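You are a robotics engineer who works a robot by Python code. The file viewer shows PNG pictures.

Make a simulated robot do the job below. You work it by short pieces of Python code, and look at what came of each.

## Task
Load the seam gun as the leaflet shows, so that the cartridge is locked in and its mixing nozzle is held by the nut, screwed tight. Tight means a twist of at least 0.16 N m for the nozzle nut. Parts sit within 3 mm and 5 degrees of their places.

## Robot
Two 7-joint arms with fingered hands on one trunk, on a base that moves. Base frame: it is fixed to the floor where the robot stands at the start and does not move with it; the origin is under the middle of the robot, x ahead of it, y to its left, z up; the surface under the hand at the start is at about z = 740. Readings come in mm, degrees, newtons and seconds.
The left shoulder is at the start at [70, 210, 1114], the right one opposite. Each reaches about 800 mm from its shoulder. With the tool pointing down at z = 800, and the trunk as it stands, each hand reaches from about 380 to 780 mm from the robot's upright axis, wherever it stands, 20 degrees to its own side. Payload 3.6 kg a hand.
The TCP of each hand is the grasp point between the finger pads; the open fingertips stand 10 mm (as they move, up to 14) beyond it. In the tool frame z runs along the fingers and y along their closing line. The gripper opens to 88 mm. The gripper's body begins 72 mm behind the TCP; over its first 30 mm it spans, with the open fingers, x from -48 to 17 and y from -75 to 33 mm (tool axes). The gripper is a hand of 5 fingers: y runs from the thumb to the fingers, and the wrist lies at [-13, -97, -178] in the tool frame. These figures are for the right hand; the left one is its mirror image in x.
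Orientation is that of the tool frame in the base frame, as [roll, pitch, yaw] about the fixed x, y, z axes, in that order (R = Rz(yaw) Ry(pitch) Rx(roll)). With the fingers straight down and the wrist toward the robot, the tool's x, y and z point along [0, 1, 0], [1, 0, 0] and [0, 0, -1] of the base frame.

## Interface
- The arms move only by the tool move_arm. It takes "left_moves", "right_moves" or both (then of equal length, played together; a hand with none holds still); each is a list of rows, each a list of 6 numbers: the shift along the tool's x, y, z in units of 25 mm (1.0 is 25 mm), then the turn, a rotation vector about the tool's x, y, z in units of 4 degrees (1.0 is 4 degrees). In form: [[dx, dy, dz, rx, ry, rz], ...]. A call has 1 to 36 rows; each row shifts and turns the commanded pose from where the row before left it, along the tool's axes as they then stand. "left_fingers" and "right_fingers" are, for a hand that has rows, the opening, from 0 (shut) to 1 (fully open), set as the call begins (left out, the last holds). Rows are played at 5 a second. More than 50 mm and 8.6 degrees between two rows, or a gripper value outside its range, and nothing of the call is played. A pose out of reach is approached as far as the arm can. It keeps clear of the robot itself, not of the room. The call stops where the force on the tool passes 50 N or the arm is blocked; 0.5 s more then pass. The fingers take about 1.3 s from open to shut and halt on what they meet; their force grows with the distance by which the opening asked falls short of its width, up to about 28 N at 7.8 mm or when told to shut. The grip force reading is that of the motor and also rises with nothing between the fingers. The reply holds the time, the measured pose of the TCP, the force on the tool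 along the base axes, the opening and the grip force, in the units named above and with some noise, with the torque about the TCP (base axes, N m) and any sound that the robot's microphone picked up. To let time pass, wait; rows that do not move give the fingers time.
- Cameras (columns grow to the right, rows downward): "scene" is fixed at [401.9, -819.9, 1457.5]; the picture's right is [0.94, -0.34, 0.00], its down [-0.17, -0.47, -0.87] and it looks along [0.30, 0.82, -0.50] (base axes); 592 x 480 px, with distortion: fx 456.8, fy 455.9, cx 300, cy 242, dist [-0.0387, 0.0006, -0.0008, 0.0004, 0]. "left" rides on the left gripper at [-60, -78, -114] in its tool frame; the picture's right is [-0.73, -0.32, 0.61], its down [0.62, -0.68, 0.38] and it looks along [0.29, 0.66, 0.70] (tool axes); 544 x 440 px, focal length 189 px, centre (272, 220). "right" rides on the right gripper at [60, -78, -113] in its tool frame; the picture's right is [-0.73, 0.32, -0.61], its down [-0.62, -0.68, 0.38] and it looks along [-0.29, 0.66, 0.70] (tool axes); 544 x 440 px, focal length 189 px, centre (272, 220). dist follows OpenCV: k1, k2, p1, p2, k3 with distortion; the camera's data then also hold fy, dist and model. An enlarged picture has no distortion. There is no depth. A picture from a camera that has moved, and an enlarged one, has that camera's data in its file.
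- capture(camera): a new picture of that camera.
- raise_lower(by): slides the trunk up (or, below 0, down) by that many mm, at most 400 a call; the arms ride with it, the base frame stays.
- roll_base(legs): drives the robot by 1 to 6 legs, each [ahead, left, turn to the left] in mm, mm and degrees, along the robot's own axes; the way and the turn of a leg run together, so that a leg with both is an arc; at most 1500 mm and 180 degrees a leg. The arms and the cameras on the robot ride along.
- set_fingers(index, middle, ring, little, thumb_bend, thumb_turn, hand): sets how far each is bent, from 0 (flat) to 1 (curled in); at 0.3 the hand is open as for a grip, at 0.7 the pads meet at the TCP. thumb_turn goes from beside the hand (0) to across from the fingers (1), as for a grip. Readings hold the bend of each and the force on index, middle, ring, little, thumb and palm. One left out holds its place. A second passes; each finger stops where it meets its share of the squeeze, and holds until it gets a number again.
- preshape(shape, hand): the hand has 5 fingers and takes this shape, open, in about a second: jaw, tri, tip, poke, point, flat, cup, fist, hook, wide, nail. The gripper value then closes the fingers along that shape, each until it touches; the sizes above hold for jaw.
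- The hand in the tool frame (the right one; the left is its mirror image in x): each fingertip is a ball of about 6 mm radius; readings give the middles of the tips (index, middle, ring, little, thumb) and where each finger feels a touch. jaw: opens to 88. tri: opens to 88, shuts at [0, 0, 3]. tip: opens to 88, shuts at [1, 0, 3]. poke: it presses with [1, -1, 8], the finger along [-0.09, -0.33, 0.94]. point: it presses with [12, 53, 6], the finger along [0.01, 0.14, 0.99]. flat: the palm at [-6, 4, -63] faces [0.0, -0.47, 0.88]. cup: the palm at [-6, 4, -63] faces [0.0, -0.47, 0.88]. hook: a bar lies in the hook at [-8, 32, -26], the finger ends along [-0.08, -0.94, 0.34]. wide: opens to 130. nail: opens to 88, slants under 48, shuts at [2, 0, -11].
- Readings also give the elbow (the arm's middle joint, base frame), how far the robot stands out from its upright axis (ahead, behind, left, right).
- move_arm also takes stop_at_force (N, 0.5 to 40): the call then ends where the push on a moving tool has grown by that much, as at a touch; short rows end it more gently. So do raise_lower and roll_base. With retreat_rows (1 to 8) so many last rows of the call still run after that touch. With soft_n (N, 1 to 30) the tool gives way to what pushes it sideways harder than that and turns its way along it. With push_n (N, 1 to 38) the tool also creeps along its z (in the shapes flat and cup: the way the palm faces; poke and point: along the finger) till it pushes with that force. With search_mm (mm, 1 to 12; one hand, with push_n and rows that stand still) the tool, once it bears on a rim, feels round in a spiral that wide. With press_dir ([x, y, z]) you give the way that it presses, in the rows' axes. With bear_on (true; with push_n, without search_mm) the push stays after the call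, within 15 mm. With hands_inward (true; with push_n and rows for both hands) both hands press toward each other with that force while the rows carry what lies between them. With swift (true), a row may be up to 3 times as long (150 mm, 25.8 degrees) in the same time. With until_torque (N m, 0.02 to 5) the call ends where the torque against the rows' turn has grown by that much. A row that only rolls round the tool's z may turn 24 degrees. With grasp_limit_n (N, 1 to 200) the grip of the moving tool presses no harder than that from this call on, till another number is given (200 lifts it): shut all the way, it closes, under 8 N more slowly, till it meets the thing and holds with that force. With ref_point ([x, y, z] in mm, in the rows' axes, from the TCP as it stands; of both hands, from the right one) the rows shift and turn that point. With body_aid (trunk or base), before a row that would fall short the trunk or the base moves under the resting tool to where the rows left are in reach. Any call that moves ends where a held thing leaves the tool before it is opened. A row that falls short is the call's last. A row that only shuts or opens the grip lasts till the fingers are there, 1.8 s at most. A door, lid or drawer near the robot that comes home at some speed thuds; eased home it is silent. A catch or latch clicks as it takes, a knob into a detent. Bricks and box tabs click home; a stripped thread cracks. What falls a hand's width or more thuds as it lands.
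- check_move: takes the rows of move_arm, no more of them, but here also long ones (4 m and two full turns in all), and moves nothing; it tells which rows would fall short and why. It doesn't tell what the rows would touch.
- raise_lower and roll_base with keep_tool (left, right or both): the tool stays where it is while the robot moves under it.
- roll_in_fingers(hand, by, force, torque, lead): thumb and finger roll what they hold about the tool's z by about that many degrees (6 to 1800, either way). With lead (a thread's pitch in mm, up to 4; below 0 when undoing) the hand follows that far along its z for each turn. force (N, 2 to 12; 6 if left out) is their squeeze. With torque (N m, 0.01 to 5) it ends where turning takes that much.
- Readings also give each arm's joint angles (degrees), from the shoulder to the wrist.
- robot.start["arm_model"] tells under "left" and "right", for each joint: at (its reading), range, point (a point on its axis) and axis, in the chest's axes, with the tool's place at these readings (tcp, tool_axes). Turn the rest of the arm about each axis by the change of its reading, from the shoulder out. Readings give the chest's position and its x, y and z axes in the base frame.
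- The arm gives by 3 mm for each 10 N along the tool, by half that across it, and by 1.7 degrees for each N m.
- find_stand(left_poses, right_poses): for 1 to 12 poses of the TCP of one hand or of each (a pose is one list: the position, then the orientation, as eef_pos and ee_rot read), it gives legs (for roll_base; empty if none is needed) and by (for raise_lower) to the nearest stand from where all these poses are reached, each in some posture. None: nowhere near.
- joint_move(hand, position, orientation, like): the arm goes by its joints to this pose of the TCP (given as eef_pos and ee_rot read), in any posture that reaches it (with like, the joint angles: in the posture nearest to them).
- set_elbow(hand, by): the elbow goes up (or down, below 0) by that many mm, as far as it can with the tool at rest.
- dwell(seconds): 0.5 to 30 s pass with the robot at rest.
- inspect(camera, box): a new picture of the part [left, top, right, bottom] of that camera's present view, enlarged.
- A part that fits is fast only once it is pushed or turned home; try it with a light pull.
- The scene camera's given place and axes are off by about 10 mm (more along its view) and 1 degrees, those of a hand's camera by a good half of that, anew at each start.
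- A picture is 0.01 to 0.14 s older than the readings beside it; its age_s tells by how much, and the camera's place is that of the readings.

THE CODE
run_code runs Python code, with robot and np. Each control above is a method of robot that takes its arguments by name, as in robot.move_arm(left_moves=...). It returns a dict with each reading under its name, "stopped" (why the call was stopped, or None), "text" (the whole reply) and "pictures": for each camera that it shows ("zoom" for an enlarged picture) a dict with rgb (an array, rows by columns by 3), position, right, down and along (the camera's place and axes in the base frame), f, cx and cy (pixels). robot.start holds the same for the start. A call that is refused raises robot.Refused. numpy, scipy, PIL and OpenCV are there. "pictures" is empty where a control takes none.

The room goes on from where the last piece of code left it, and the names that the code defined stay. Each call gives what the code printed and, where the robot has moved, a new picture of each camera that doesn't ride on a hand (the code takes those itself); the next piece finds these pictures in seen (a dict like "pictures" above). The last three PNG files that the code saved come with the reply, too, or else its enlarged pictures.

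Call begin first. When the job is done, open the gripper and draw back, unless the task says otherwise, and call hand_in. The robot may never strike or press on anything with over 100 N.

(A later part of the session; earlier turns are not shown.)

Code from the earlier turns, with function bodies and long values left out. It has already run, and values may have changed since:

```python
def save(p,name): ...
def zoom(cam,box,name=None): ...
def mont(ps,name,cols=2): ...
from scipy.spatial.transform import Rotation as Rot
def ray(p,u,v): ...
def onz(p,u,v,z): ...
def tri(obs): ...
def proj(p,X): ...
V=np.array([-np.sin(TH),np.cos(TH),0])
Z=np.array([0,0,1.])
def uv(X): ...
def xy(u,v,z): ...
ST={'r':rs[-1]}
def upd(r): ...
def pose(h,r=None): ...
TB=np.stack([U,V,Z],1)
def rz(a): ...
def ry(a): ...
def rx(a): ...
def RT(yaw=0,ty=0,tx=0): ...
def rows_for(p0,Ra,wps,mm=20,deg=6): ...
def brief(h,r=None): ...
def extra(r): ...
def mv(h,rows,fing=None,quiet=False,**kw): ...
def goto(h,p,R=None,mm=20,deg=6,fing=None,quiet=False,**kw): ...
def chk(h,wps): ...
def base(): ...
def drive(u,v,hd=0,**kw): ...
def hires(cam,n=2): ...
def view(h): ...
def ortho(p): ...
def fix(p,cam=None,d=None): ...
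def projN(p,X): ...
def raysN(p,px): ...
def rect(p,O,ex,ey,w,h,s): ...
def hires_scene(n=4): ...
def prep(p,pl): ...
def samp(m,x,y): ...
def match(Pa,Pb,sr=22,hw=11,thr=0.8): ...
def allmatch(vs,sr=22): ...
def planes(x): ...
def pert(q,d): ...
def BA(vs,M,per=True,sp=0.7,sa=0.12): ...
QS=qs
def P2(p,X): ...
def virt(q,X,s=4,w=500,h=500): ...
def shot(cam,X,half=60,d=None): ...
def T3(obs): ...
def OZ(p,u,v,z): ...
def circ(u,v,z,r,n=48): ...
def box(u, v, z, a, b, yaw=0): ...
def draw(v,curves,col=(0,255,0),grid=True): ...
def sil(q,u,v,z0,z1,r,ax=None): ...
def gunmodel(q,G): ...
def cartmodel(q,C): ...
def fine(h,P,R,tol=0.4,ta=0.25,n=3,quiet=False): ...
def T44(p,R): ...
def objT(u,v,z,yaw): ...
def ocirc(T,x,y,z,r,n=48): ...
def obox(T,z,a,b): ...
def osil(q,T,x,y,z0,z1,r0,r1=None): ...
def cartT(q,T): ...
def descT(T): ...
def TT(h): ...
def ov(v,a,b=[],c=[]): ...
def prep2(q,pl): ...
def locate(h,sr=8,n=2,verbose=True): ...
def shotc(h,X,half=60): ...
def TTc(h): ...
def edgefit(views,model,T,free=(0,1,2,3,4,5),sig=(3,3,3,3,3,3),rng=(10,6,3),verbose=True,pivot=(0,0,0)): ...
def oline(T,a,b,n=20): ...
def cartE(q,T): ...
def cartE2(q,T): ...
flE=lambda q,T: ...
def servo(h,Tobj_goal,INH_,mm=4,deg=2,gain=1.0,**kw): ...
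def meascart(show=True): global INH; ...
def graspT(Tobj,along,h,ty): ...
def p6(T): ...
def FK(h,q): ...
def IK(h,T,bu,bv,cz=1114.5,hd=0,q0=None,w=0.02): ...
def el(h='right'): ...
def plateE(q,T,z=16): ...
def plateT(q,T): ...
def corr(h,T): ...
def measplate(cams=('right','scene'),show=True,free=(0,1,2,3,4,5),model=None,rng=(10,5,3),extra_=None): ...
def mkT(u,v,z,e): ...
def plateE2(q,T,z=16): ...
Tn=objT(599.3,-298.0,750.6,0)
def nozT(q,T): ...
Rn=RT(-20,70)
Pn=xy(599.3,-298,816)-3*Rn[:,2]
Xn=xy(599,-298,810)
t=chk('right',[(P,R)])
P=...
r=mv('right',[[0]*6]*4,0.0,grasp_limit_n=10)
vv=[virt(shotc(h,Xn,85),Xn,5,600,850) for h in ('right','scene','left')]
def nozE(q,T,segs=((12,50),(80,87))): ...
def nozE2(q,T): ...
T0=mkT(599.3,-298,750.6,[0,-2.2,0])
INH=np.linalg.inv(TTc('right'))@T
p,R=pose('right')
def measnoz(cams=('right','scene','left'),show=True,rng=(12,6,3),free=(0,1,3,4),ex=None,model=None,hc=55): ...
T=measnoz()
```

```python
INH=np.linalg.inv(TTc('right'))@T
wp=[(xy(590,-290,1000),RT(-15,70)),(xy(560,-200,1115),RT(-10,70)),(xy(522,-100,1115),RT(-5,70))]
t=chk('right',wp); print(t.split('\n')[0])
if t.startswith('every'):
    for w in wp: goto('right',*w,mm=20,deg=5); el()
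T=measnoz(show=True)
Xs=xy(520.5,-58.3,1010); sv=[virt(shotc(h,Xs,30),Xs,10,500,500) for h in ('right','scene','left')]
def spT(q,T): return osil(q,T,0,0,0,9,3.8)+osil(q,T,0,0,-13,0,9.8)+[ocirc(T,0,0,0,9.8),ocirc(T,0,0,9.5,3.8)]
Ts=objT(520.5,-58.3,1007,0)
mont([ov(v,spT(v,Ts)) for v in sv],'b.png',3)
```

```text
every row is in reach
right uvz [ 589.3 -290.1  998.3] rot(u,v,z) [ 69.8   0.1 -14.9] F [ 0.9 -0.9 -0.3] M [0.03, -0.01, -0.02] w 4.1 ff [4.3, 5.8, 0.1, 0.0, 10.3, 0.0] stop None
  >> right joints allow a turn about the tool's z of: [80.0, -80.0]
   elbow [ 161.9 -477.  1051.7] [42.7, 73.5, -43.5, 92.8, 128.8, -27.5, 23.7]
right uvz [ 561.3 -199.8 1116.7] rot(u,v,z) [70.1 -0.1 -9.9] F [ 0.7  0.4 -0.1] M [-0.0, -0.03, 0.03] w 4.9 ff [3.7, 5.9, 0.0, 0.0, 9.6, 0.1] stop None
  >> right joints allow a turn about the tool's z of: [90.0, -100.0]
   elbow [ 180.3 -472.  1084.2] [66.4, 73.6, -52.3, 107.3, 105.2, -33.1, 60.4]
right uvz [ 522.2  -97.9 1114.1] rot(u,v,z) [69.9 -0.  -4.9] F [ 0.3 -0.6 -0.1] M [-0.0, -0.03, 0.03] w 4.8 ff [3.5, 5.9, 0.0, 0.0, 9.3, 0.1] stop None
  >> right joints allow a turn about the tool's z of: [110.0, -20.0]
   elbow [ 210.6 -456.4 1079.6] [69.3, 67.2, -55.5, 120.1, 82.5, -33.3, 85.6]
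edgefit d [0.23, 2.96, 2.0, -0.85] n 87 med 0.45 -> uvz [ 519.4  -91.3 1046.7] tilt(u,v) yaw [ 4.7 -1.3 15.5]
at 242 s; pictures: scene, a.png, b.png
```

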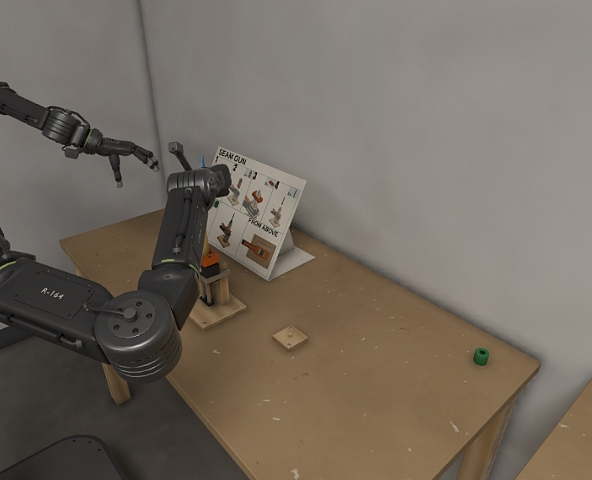

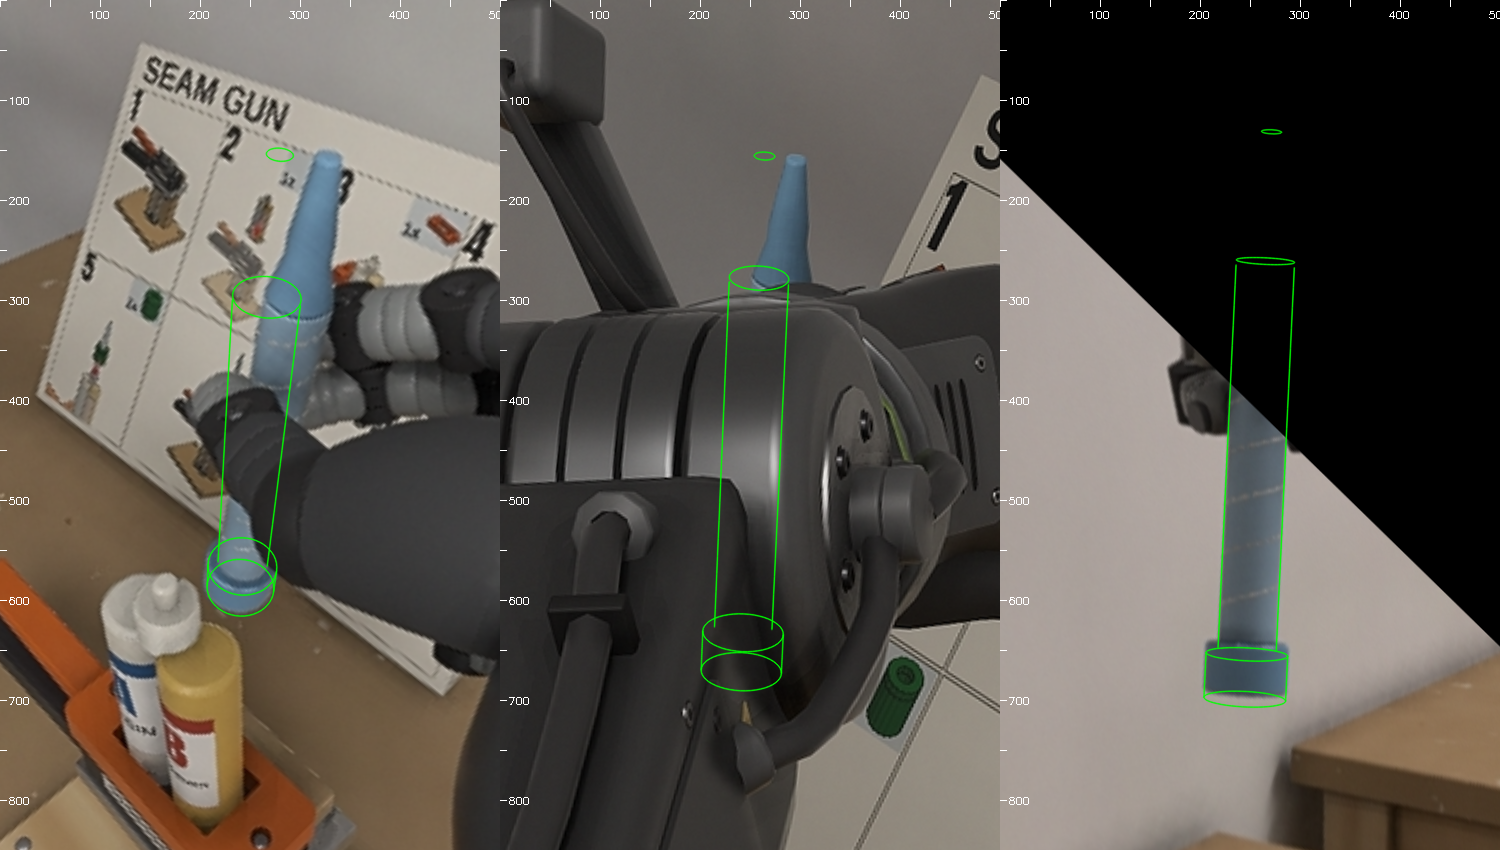

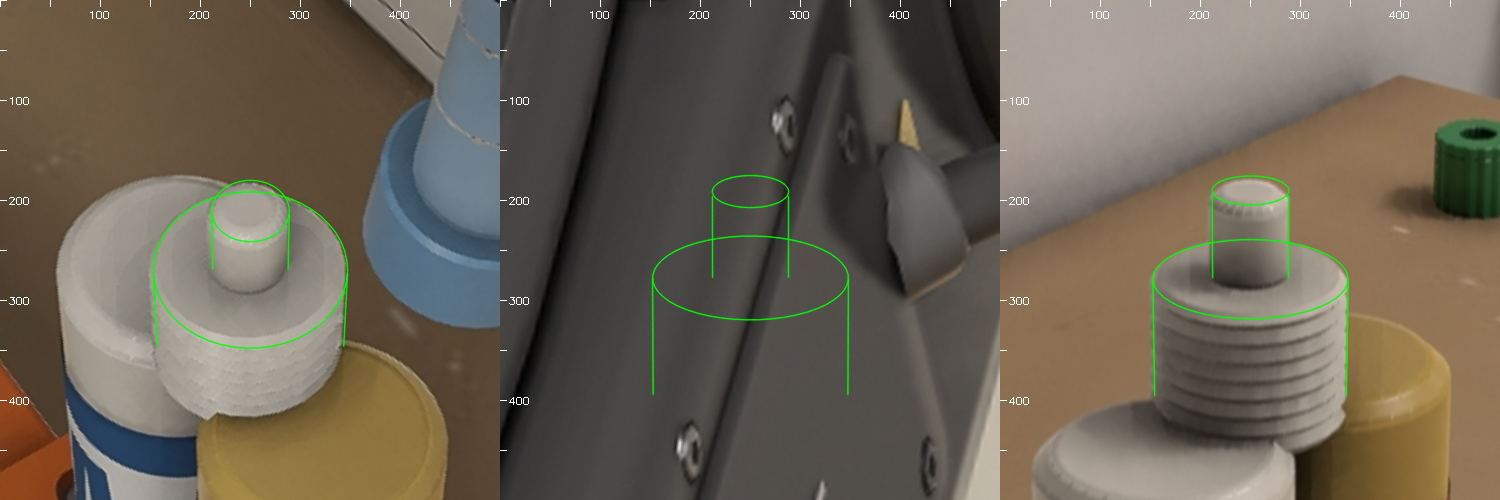

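```python
T0=TTc('right')@INH; Xp=T0[:3,3]+Z*55
vv=[virt(shotc(h,Xp,85),Xp,5,500,850) for h in ('right','scene','left')]
tp=T3([(vv[0],328,158),(vv[1],296,159)]); bs=T3([(vv[0],238,587),(vv[2],246,691)]); print(tp,bs,np.linalg.norm(tp[0]-bs[0]))
def axT(b_,t_):
    a=xy(*t_)-xy(*b_); a/=np.linalg.norm(a); k=np.cross(Z,a); return T44(xy(*b_),Rot.from_rotvec(k/np.linalg.norm(k)*np.arcsin(np.linalg.norm(k))).as_matrix()@TB)
def blue(v):
    f=v['rgb'].astype(np.float32)+8; b_=np.clip((f[...,2]/f[...,0]-1.0)/0.25,0,1); w=dict(v); w['rgb']=np.repeat((b_*60+30)[...,None],3,2); return w
def nozE3(q,T):
    cone=[c[::2] for c in osil(q,T,0,0,97,113,3.9,2.15)]
    if q['position']@V>0: return osil(q,T,0,0,12,45,5.85)+[c[::3] for c in osil(q,T,0,0,1,8,8.2)]+cone+[ocirc(T,0,0,0,8.2,24)]
    if np.linalg.norm(q['position']-T[:3,3])>400: return cone
    return cone+[c[::3] for c in osil(q,T,0,0,80,87,5.85)]+[ocirc(T,0,0,0,8.2,24)]
T=edgefit([blue(v) for v in vv],nozE3,axT(bs[0],tp[0]),free=(0,1,2,3,4),rng=(6,3))
mont([ov(v,nozT(v,T)) for v in vv],'a.png',3)
INH=np.linalg.inv(TTc('right'))@T; print('axis in tool',np.round(INH[:3,2],3).tolist(),INH[:3,3],ST['r']['right_fingertips'],ST['r'].get('right_touch'))
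```

```text
(array([ 522.9, -107.5, 1160.8]), [0.1, 0.1]) (array([ 518.7,  -91.5, 1048. ]), [0.4, 0.4]) 114.03232935269719
edgefit d [0.24, 0.65, 0.58, 0.36, -0.15] n 135 med 0.71 -> uvz [ 519.   -91.  1048.6] tilt(u,v) yaw [8.4 2.  0.1]
axis in tool [0.879, 0.046, -0.475] [-58.   -3.   29.6] [[7.3, 6.6, 3.1], [-8.3, 7.5, 4.1], [-21.2, -4.2, -55.1], [-31.0, -5.2, -59.8], [0.2, -10.7, 1.7]] [[7.6, 3.8, 0.6], [-8.0, 5.6, 3.1], None, None, [0.2, -5.2, 3.0]]
at 242 s; pictures: a.png
```

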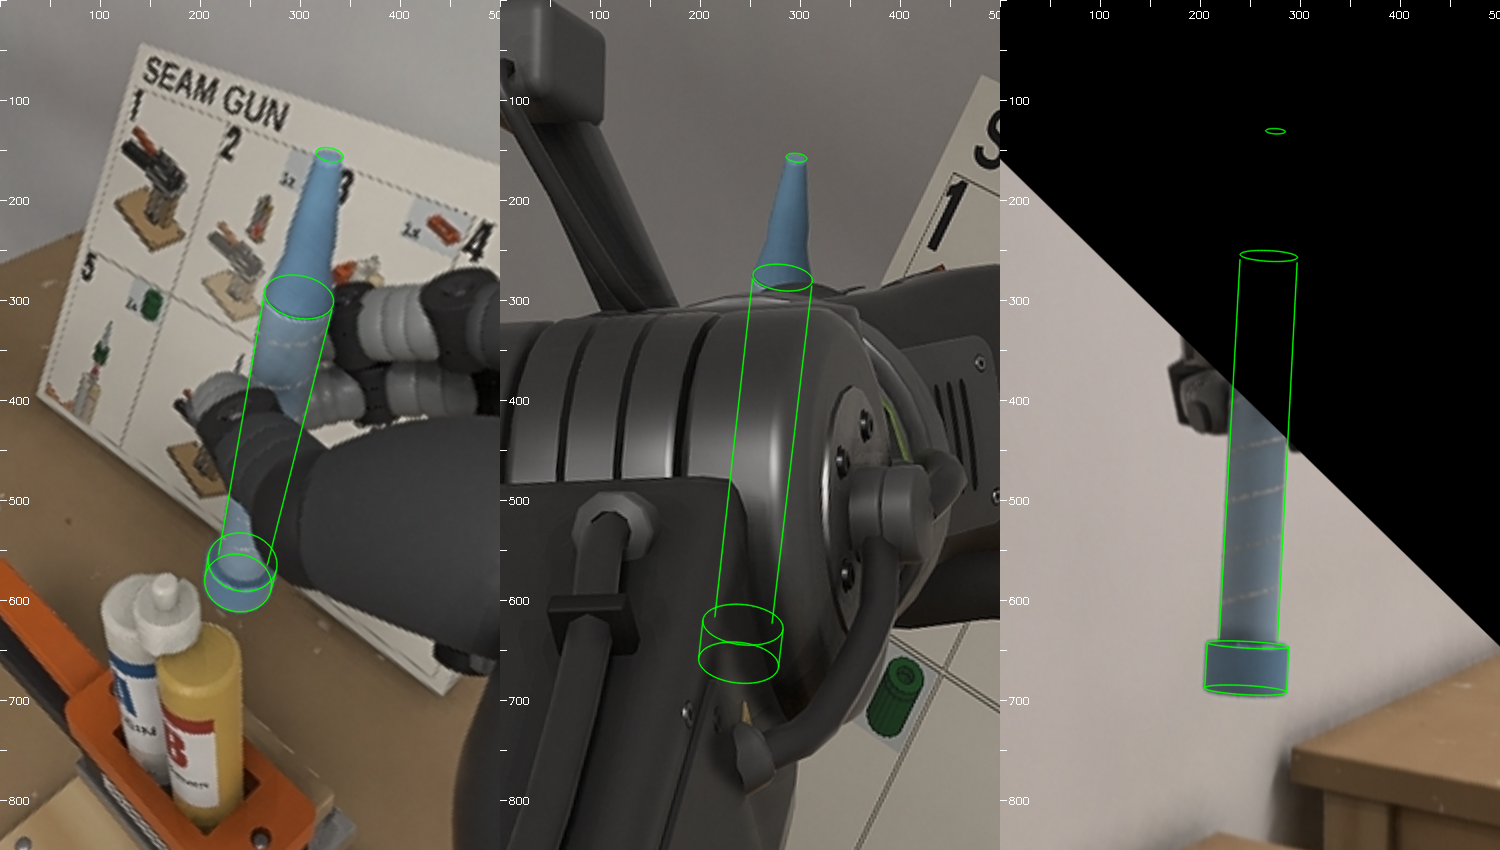

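```python
def measnoz2(rng=(25,12,6,3),show=True):
    global INH
    for h in ('right','left'): locate(h,verbose=False,sr=10)
    T0=TTc('right')@INH; Xp=T0[:3,3]+Z*45
    vv=[virt(shotc(h,Xp,95),Xp,5,500,900) for h in ('right','scene','left')]
    T=edgefit([blue(v) for v in vv],nozE3,T0,free=(0,1,2,3,4),rng=rng,sig=(6,6,2,6,6,1))
    if show: mont([ov(v,nozT(v,T),spT(v,Ts)) for v in vv],'a.png',3)
    I=np.linalg.inv(TTc('right'))@T; print('axis in tool',np.round(I[:3,2],3).tolist(),I[:3,3]); return T
Ts=objT(520.4,-58.2,1006.8,0)
r=servo('right',objT(520.4,-58.2,1024,0),INH,mm=8,deg=2.5)
T=measnoz2()
```

```text
obj uvz [ 519.1  -59.3 1023.7] tilt(u,v) yaw [-0.2 -0.  -0. ] F [ 0.2 -0.3 -0.3]
edgefit d [-2.26, 3.57, -0.28, 1.83, 0.42] n 140 med 0.77 -> uvz [ 518.8  -56.6 1023.3] tilt(u,v) yaw [ 1.5  0.4 -0.2]
axis in tool [0.863, 0.056, -0.502] [-56.6  -5.6  32.7]
at 243 s; pictures: scene, a.png
```

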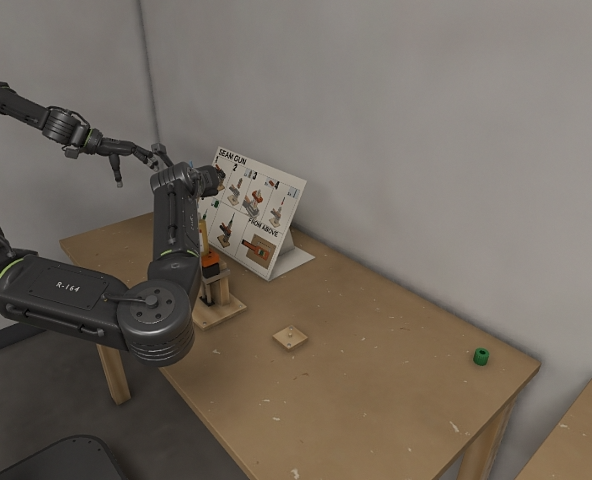

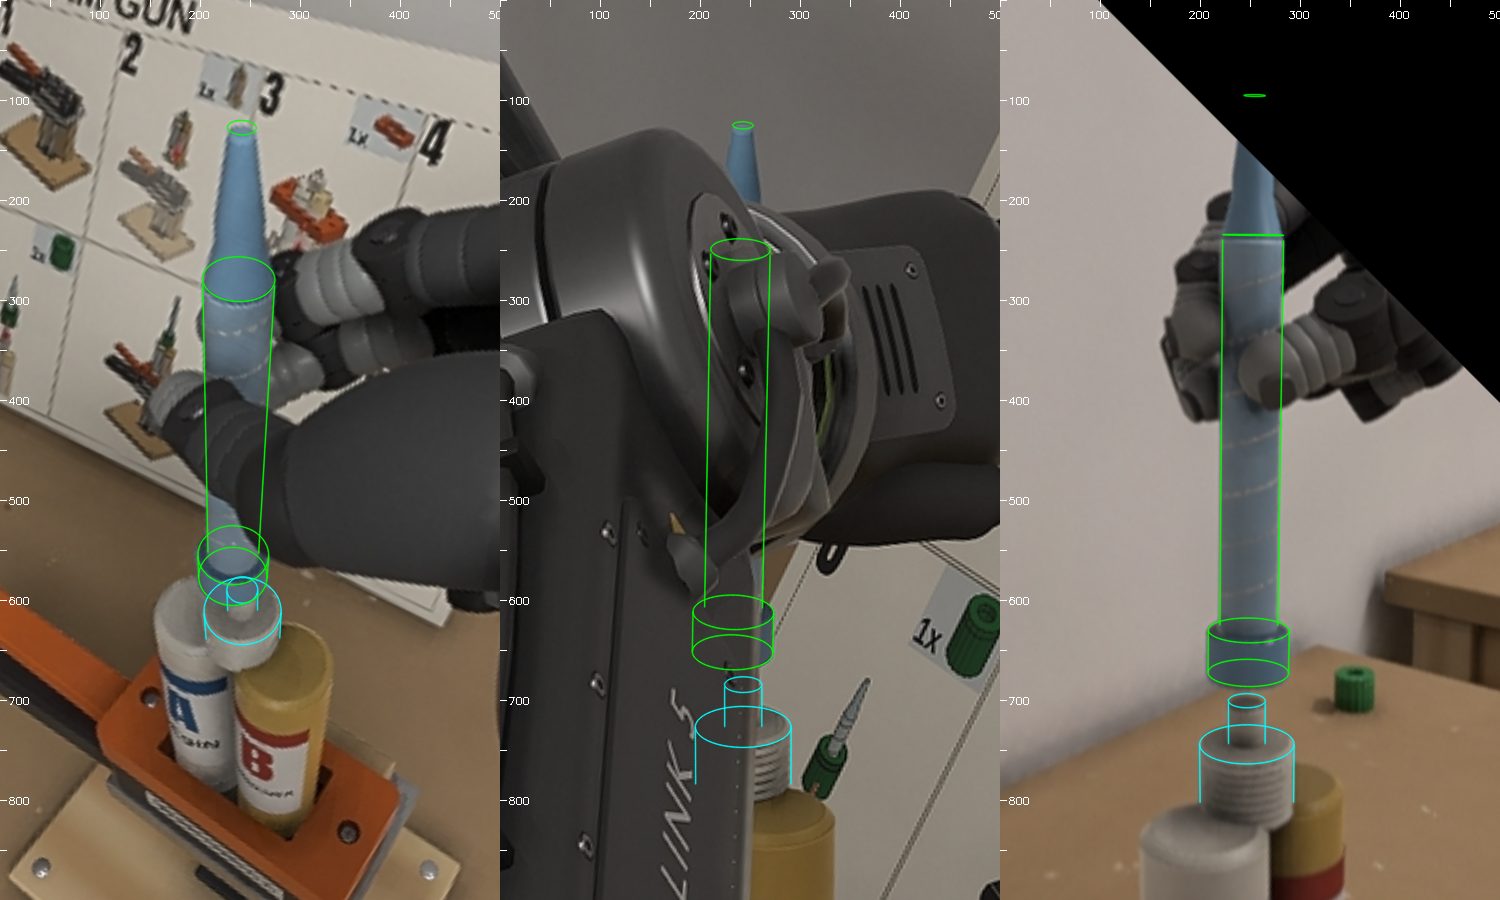

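```python
INH=np.linalg.inv(TTc('right'))@T
for it in range(3):
    r=servo('right',objT(520.4,-58.8,1018.8,0),INH,mm=5,deg=2.5,stop_at_force=None) if False else servo('right',objT(520.4,-58.8,1019,0),INH,mm=5,deg=2.5)
    T=measnoz2(rng=(20,10,5,3)); INH=np.linalg.inv(TTc('right'))@T
    e=uv(T[:3,3])[:2]-[520.4,-58.4]; print('e',e,ST['r']['time_s'])
    if np.linalg.norm(e)<1.1: break
if np.linalg.norm(e)<1.6:
    p,R=pose('right'); h=T[2,3]-1006.8
    r=goto('right',p-Z*(h+1.5)-xy(e[0],e[1],0)*0.7,mm=2,stop_at_force=3)
    upd(robot.dwell(seconds=0.5)); brief('right')
    T=measnoz2(rng=(20,10,5,3))
```

```text
obj uvz [ 520.   -59.9 1017.6] tilt(u,v) yaw [ 0.   0.2 -0.2] F [ 0.  -0.2  0. ]
edgefit d [2.53, 0.51, 0.29, 0.17, 0.12] n 141 med 0.98 -> uvz [ 520.6  -58.7 1019.2] tilt(u,v) yaw [ 0.3  0.4 -0.1]
axis in tool [0.862, 0.058, -0.504] [-56.1  -3.1  33.2]
e [ 0.2 -0.3] 244.6
right uvz [ 521.6  -58.4 1079.9] rot(u,v,z) [59.9 -3.1 -4.7] F [ 0.1  0.2 -1. ] M [0.0, 0.03, 0.01] w 4.6 ff [3.6, 6.9, 0.1, 0.0, 10.1, 0.0] stop stopped in row 5 (right hand): the force on the tool changed by as much as was asked; the commanded pose now lies on the row's line, as far along as the tool got
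  >> right joints allow a turn about the tool's z of: [130.0, -20.0] | stopped in row 5 (right hand): the force on the tool changed by as much as was asked; the commanded pose now lies on the row's line, as far along as the tool got
right uvz [ 521.5  -58.3 1080.1] rot(u,v,z) [59.9 -3.1 -4.7] F [-0.7  0.2 -0.9] M [0.01, -0.05, 0.03] w 4.6 ff [3.6, 6.7, 0.1, 0.0, 10.1, 0.0] stop None
edgefit d [-2.2, -0.14, -2.04, 1.47, 0.42] n 149 med 1.02 -> uvz [ 520.   -57.7 1012.8] tilt(u,v) yaw [ 1.8  0.8 -0.1]
axis in tool [0.848, 0.067, -0.525] [-57.9  -5.4  33.9]
at 247 s; pictures: scene, a.png
```

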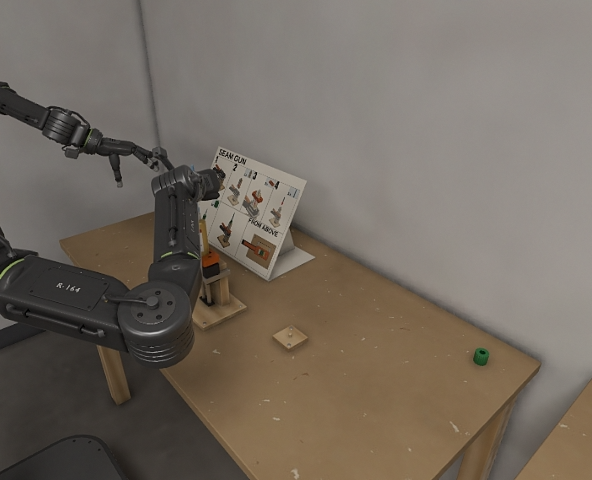

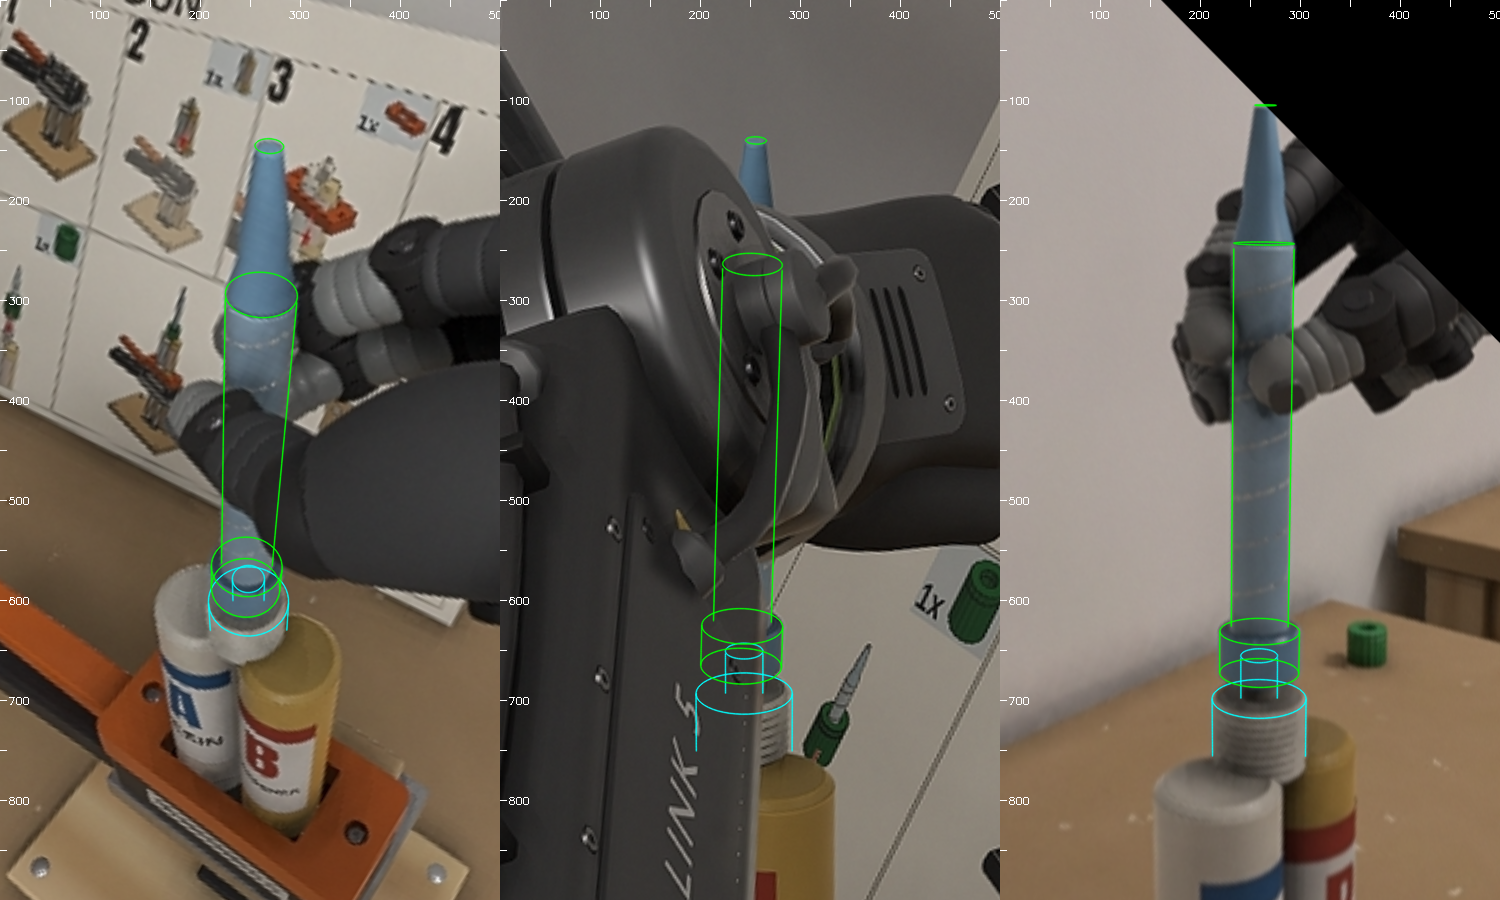

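```python
INH=np.linalg.inv(TTc('right'))@T
p,R=pose('right')
r=goto('right',p+xy(-0.4,1.4,-8),mm=1,stop_at_force=6)
r=upd(robot.dwell(seconds=0.5)); brief('right'); print(r['right_mean force'])
T=measnoz2(rng=(15,10,5,3))
```

```text
right uvz [ 521.4  -56.2 1077.8] rot(u,v,z) [59.9 -3.1 -4.7] F [-0.3  0.6  2.5] M [-0.0, -0.03, -0.03] w 3.9 ff [3.7, 6.7, 0.1, 0.0, 9.6, 0.1] stop stopped in row 7 (right hand): the force on the tool changed by as much as was asked; the commanded pose now lies on the row's line, as far along as the tool got
  >> right joints allow a turn about the tool's z of: [130.0, -20.0] | stopped in row 7 (right hand): the force on the tool changed by as much as was asked; the commanded pose now lies on the row's line, as far along as the tool got
right uvz [ 521.3  -56.2 1077.8] rot(u,v,z) [59.9 -3.1 -4.7] F [-0.7  0.2  2.1] M [0.0, -0.02, 0.02] w 3.9 ff [3.8, 6.8, 0.0, 0.1, 9.6, 0.0] stop None
[0.39, 0.1, 0.77]
edgefit d [1.49, -1.17, 1.82, -1.61, -0.28] n 147 med 0.93 -> uvz [ 520.4  -57.6 1011.7] tilt(u,v) yaw [ 0.2  0.4 -0. ]
axis in tool [0.863, 0.06, -0.502] [-57.   -3.7  32.1]
at 249 s; pictures: scene, a.png
```

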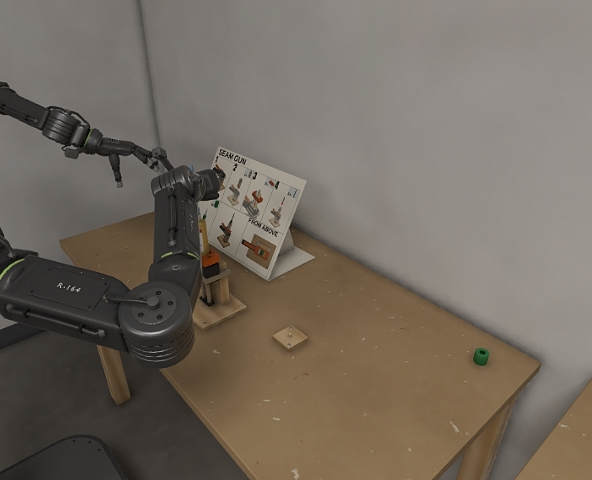

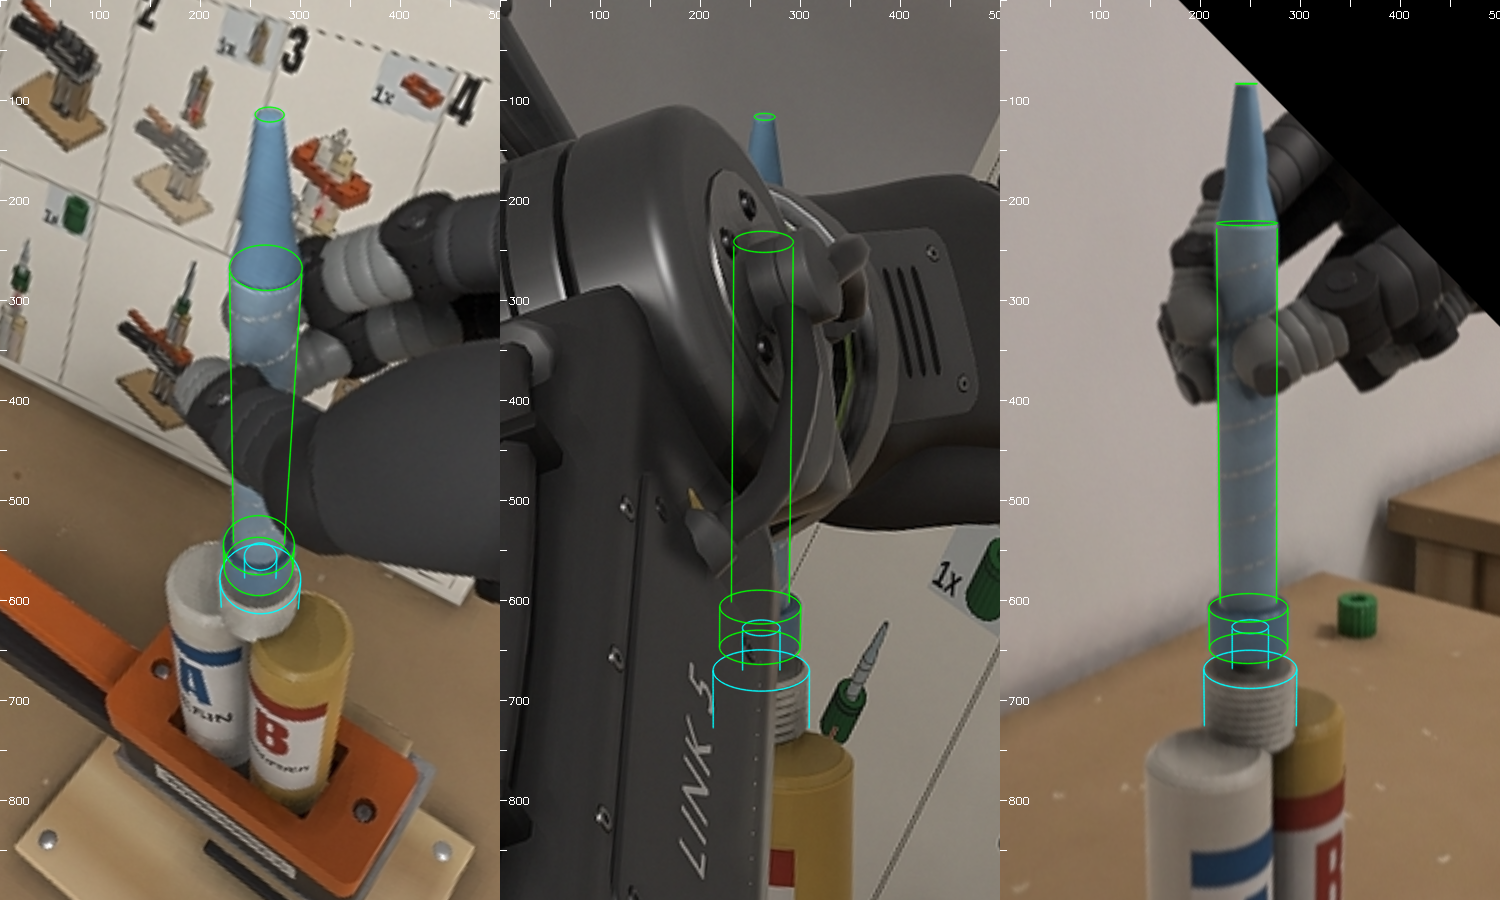

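```python
INH=np.linalg.inv(TTc('right'))@T
p,R=pose('right'); dn=[float(a) for a in R.T@(-Z)]
r=mv('right',[[0]*6]*10,push_n=9,press_dir=dn); print(r.get('right_mean force'),r['right_fingertips'],r.get('right_touch'))
T=measnoz2(rng=(20,10,5,3))
```

```text
right uvz [ 521.9  -56.8 1075.7] rot(u,v,z) [60.  -3.1 -4.5] F [0.8 0.7 5.9] M [0.01, -0.01, 0.01] w 4.4 ff [3.8, 7.3, 0.1, 0.1, 10.4, 0.0] stop None
  >> right joints allow a turn about the tool's z of: [130.0, -20.0]
[0.36, -0.14, 6.65] [[7.3, 6.6, 3.1], [-8.3, 7.5, 4.1], [-21.2, -4.2, -55.1], [-31.0, -5.2, -59.8], [1.4, -9.8, 2.0]] [[7.6, 4.6, -0.5], [-7.7, 4.6, 3.9], None, None, [0.2, -5.1, 0.7]]
edgefit d [-1.39, 0.72, -1.12, -0.01, -0.14] n 147 med 0.81 -> uvz [ 520.4  -57.5 1008.9] tilt(u,v) yaw [0.3 0.3 0.1]
axis in tool [0.863, 0.058, -0.502] [-57.6  -5.2  33.2]
at 251 s; pictures: scene, a.png
```

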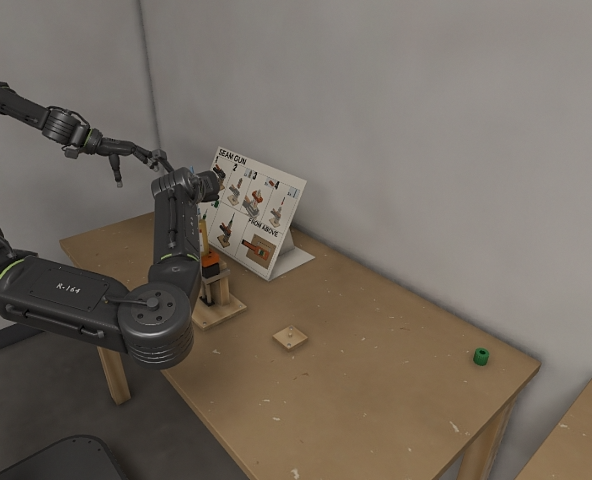

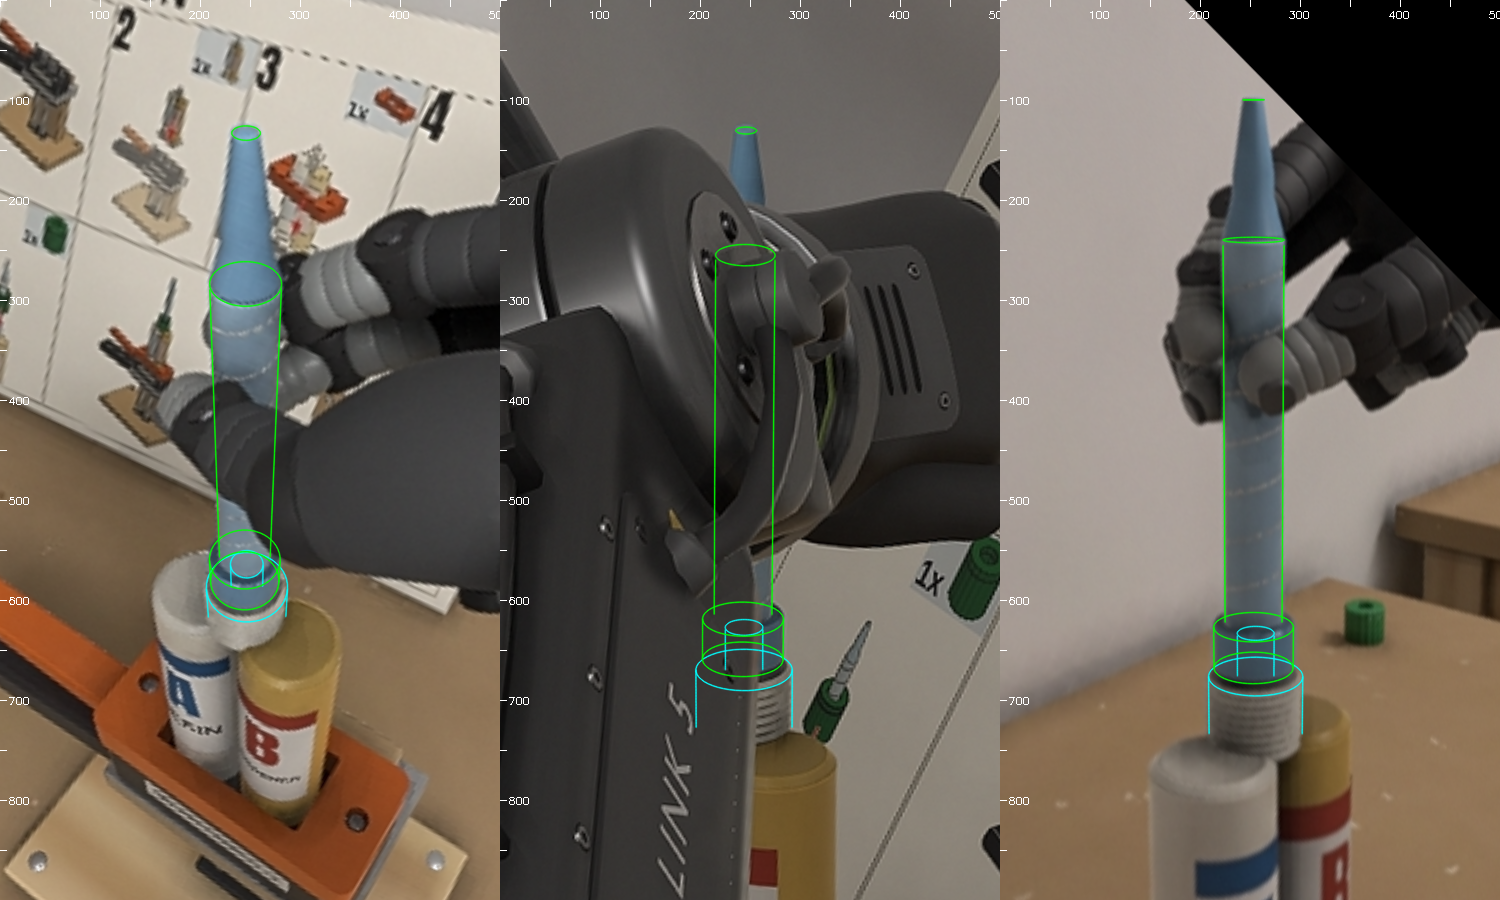

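```python
INH=np.linalg.inv(TTc('right'))@T
r=mv('right',[[0]*6]*14,push_n=11,press_dir=dn); print(r.get('right_mean force'),r['right_fingertips'],r.get('right_touch'))
T=measnoz2(rng=(15,10,5,3))
Xs=xy(520.5,-58.3,1010); sv=[virt(shotc(h,Xs,30),Xs,10,500,500) for h in ('right','left')]
mont([ov(v,[]) for v in sv],'b.png',2)
```

```text
right uvz [ 521.6  -57.7 1070.3] rot(u,v,z) [60.3 -3.4 -4.6] F [ 0.4  0.9 10.9] M [0.01, -0.0, 0.02] w 5.9 ff [3.9, 7.2, 0.1, 0.1, 10.7, 0.0] stop None
  >> right joints allow a turn about the tool's z of: [130.0, -20.0] | heard: snap
[0.2, 0.25, 8.34] [[7.8, 5.0, 2.5], [-6.3, 8.6, 3.3], [-21.2, -4.2, -55.1], [-31.0, -5.2, -59.8], [0.6, -8.2, 2.4]] [[6.7, 4.4, -1.9], [-5.3, 4.6, 3.3], None, None, [1.5, -6.0, 1.2]]
edgefit d [0.39, 0.78, 5.05, -0.05, 0.01] n 157 med 0.83 -> uvz [ 520.1  -57.7 1007.7] tilt(u,v) yaw [ 0.5  0.  -0.1]
axis in tool [0.863, 0.058, -0.501] [-52.8  -4.6  31.3]
at 254 s; pictures: scene, a.png, b.png
```

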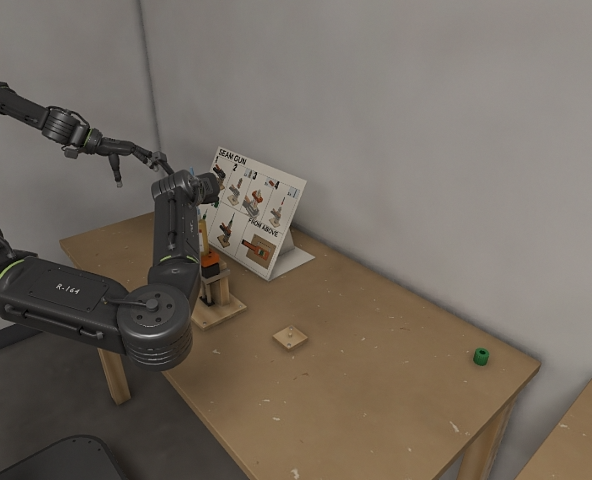

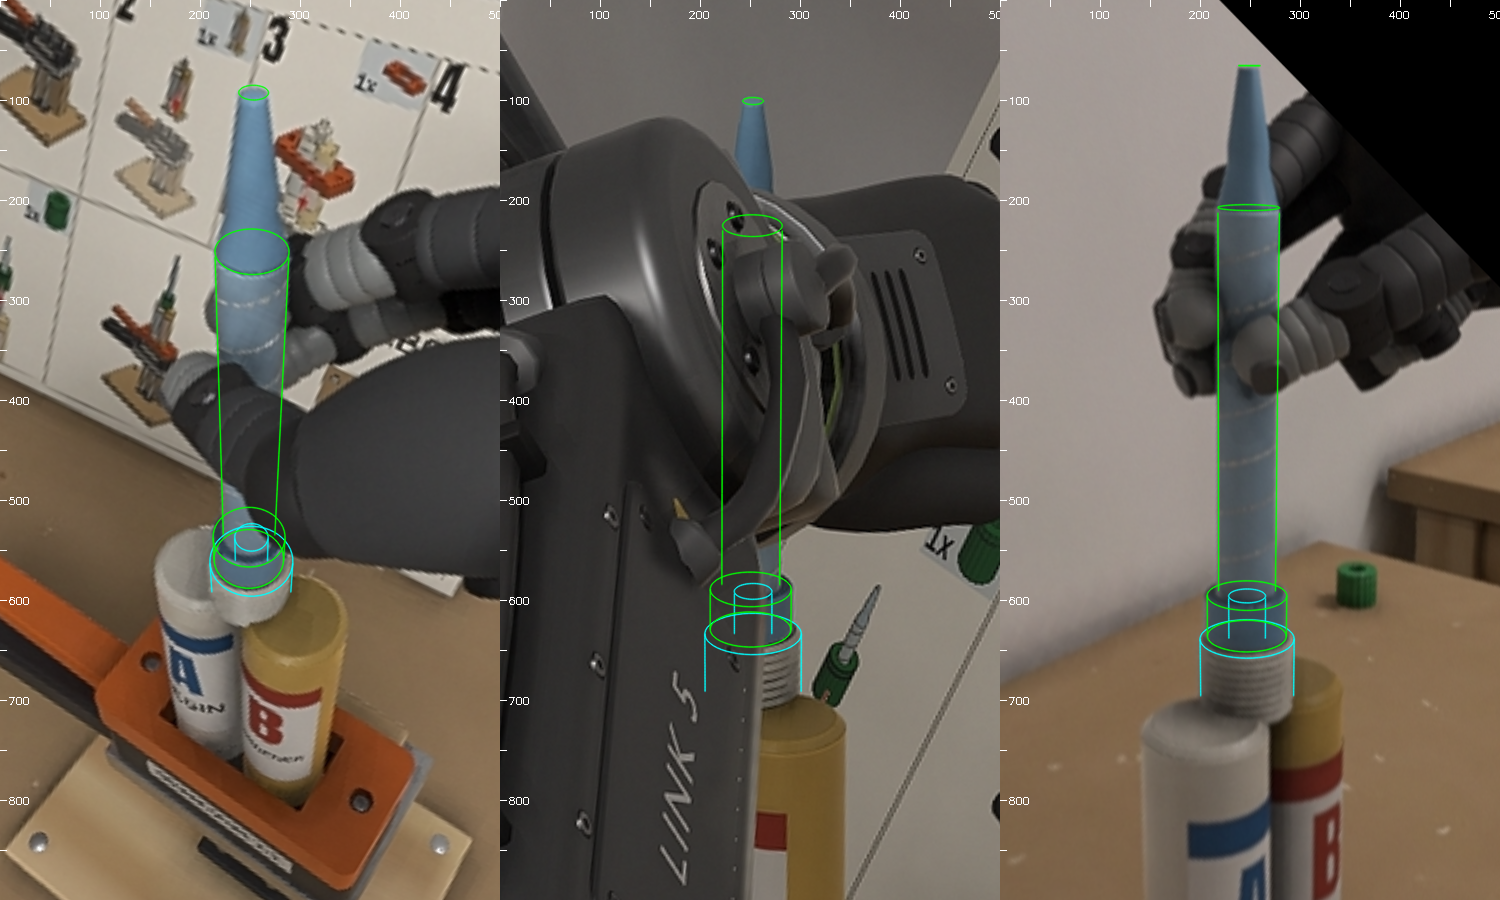

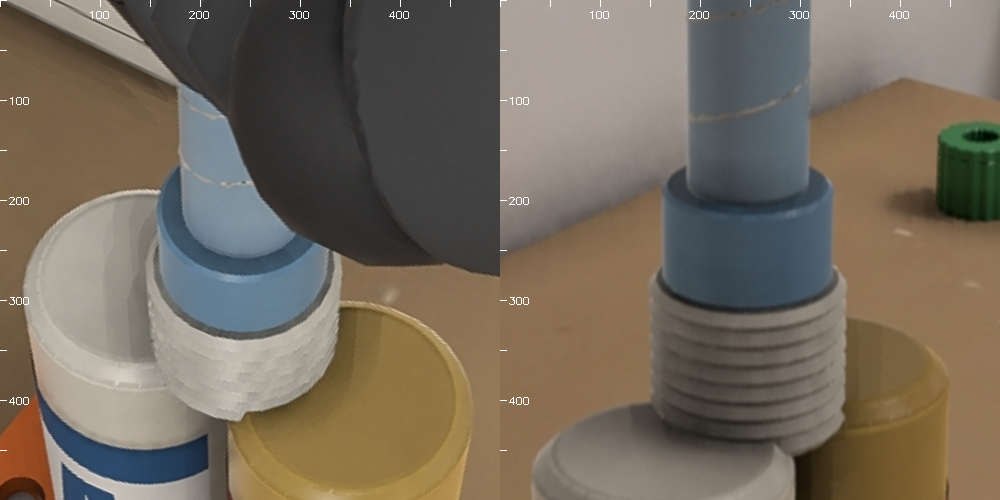

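```python
mv('right',[[0]*6]*6,0.5)
p,R=pose('right'); hz=R[:,2].copy(); hz[2]=0; hz/=np.linalg.norm(hz)
goto('right',p-hz*40,mm=6,stop_at_force=4); goto('right',p-hz*110+Z*10,mm=15)
wp=[(xy(560,-280,1060),RT(0,30))]; t=chk('right',wp); print(t.split('\n')[0])
if t.startswith('every'): goto('right',*wp[0],mm=20,deg=5); el()
upd(robot.dwell(seconds=0.5)); locate('right'); locate('left')
Tn2=objT(520.3,-58,1007,0); Xv=xy(520,-58,1050)
vv=[virt(shotc(h,Xv,90),Xv,5,400,850) for h in ('right','scene','left')]
Tn2=edgefit([blue(vv[0]),blue(vv[2])],lambda q,T:nozE(q,T,((12,86),)),Tn2,free=(0,1,3,4),rng=(8,4))
mont([ov(v,nozT(v,Tn2)) for v in vv],'a.png',3)
Xu=xy(865,-620,752); UV_=[virt(q,Xu,10,500,500) for q in (shot('scene',Xu,30),shotc('left',Xu,30),QS[0],QS[3])]
mont([draw(v,[]) for v in UV_],'b.png',4)
```

```text
right uvz [ 520.3  -57.9 1072.1] rot(u,v,z) [60.3 -3.3 -4.6] F [0.4 0.2 0. ] M [-0.03, 0.02, 0.0] w 43.5 ff [0.0, 0.1, 0.0, 0.0, 0.0, 0.0] stop None
  >> right joints allow a turn about the tool's z of: [130.0, -20.0]
right uvz [ 518.3  -97.2 1066.6] rot(u,v,z) [60.3 -3.3 -4.6] F [-0.9  0.9  0.5] M [-0.02, 0.02, 0.01] w 43.5 ff [0.0, 0.0, 0.0, 0.0, 0.0, 0.0] stop None
  >> right joints allow a turn about the tool's z of: [130.0, -20.0]
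right uvz [ 507.1 -166.  1081.8] rot(u,v,z) [60.3 -3.4 -4.6] F [-0.1 -0.2  0.4] M [0.01, 0.02, 0.0] w 43.5 ff [0.0, 0.0, 0.0, 0.0, 0.0, 0.1] stop None
  >> right joints allow a turn about the tool's z of: [110.0, -10.0]
every row is in reach
right uvz [ 558.3 -280.5 1061. ] rot(u,v,z) [30.   0.3  0.2] F [ 0.3 -0.4  0.8] M [-0.06, 0.02, -0.02] w 43.5 ff [0.0, 0.0, 0.0, 0.0, 0.1, 0.0] stop None
  >> right joints allow a turn about the tool's z of: [80.0, -60.0]
   elbow [ 203.4 -465.9 1101.9] [76.9, 69.5, -55.5, 95.2, 94.7, -66.8, 34.2]
locate right n 795 590 med px 0.08 dpos [-1.3 -0.7 -0.8] drot [-0.02, 0.11, 0.02]
locate left n 479 328 med px 0.12 dpos [-1.7  1.1 -1. ] drot [0.08, -0.14, 0.1]
edgefit d [-0.27, 0.17, -0.13, -0.4] n 107 med 1.01 -> uvz [ 520.   -57.8 1007. ] tilt(u,v) yaw [-0.1 -0.4  0. ]
at 264 s; pictures: scene, a.png, b.png
```

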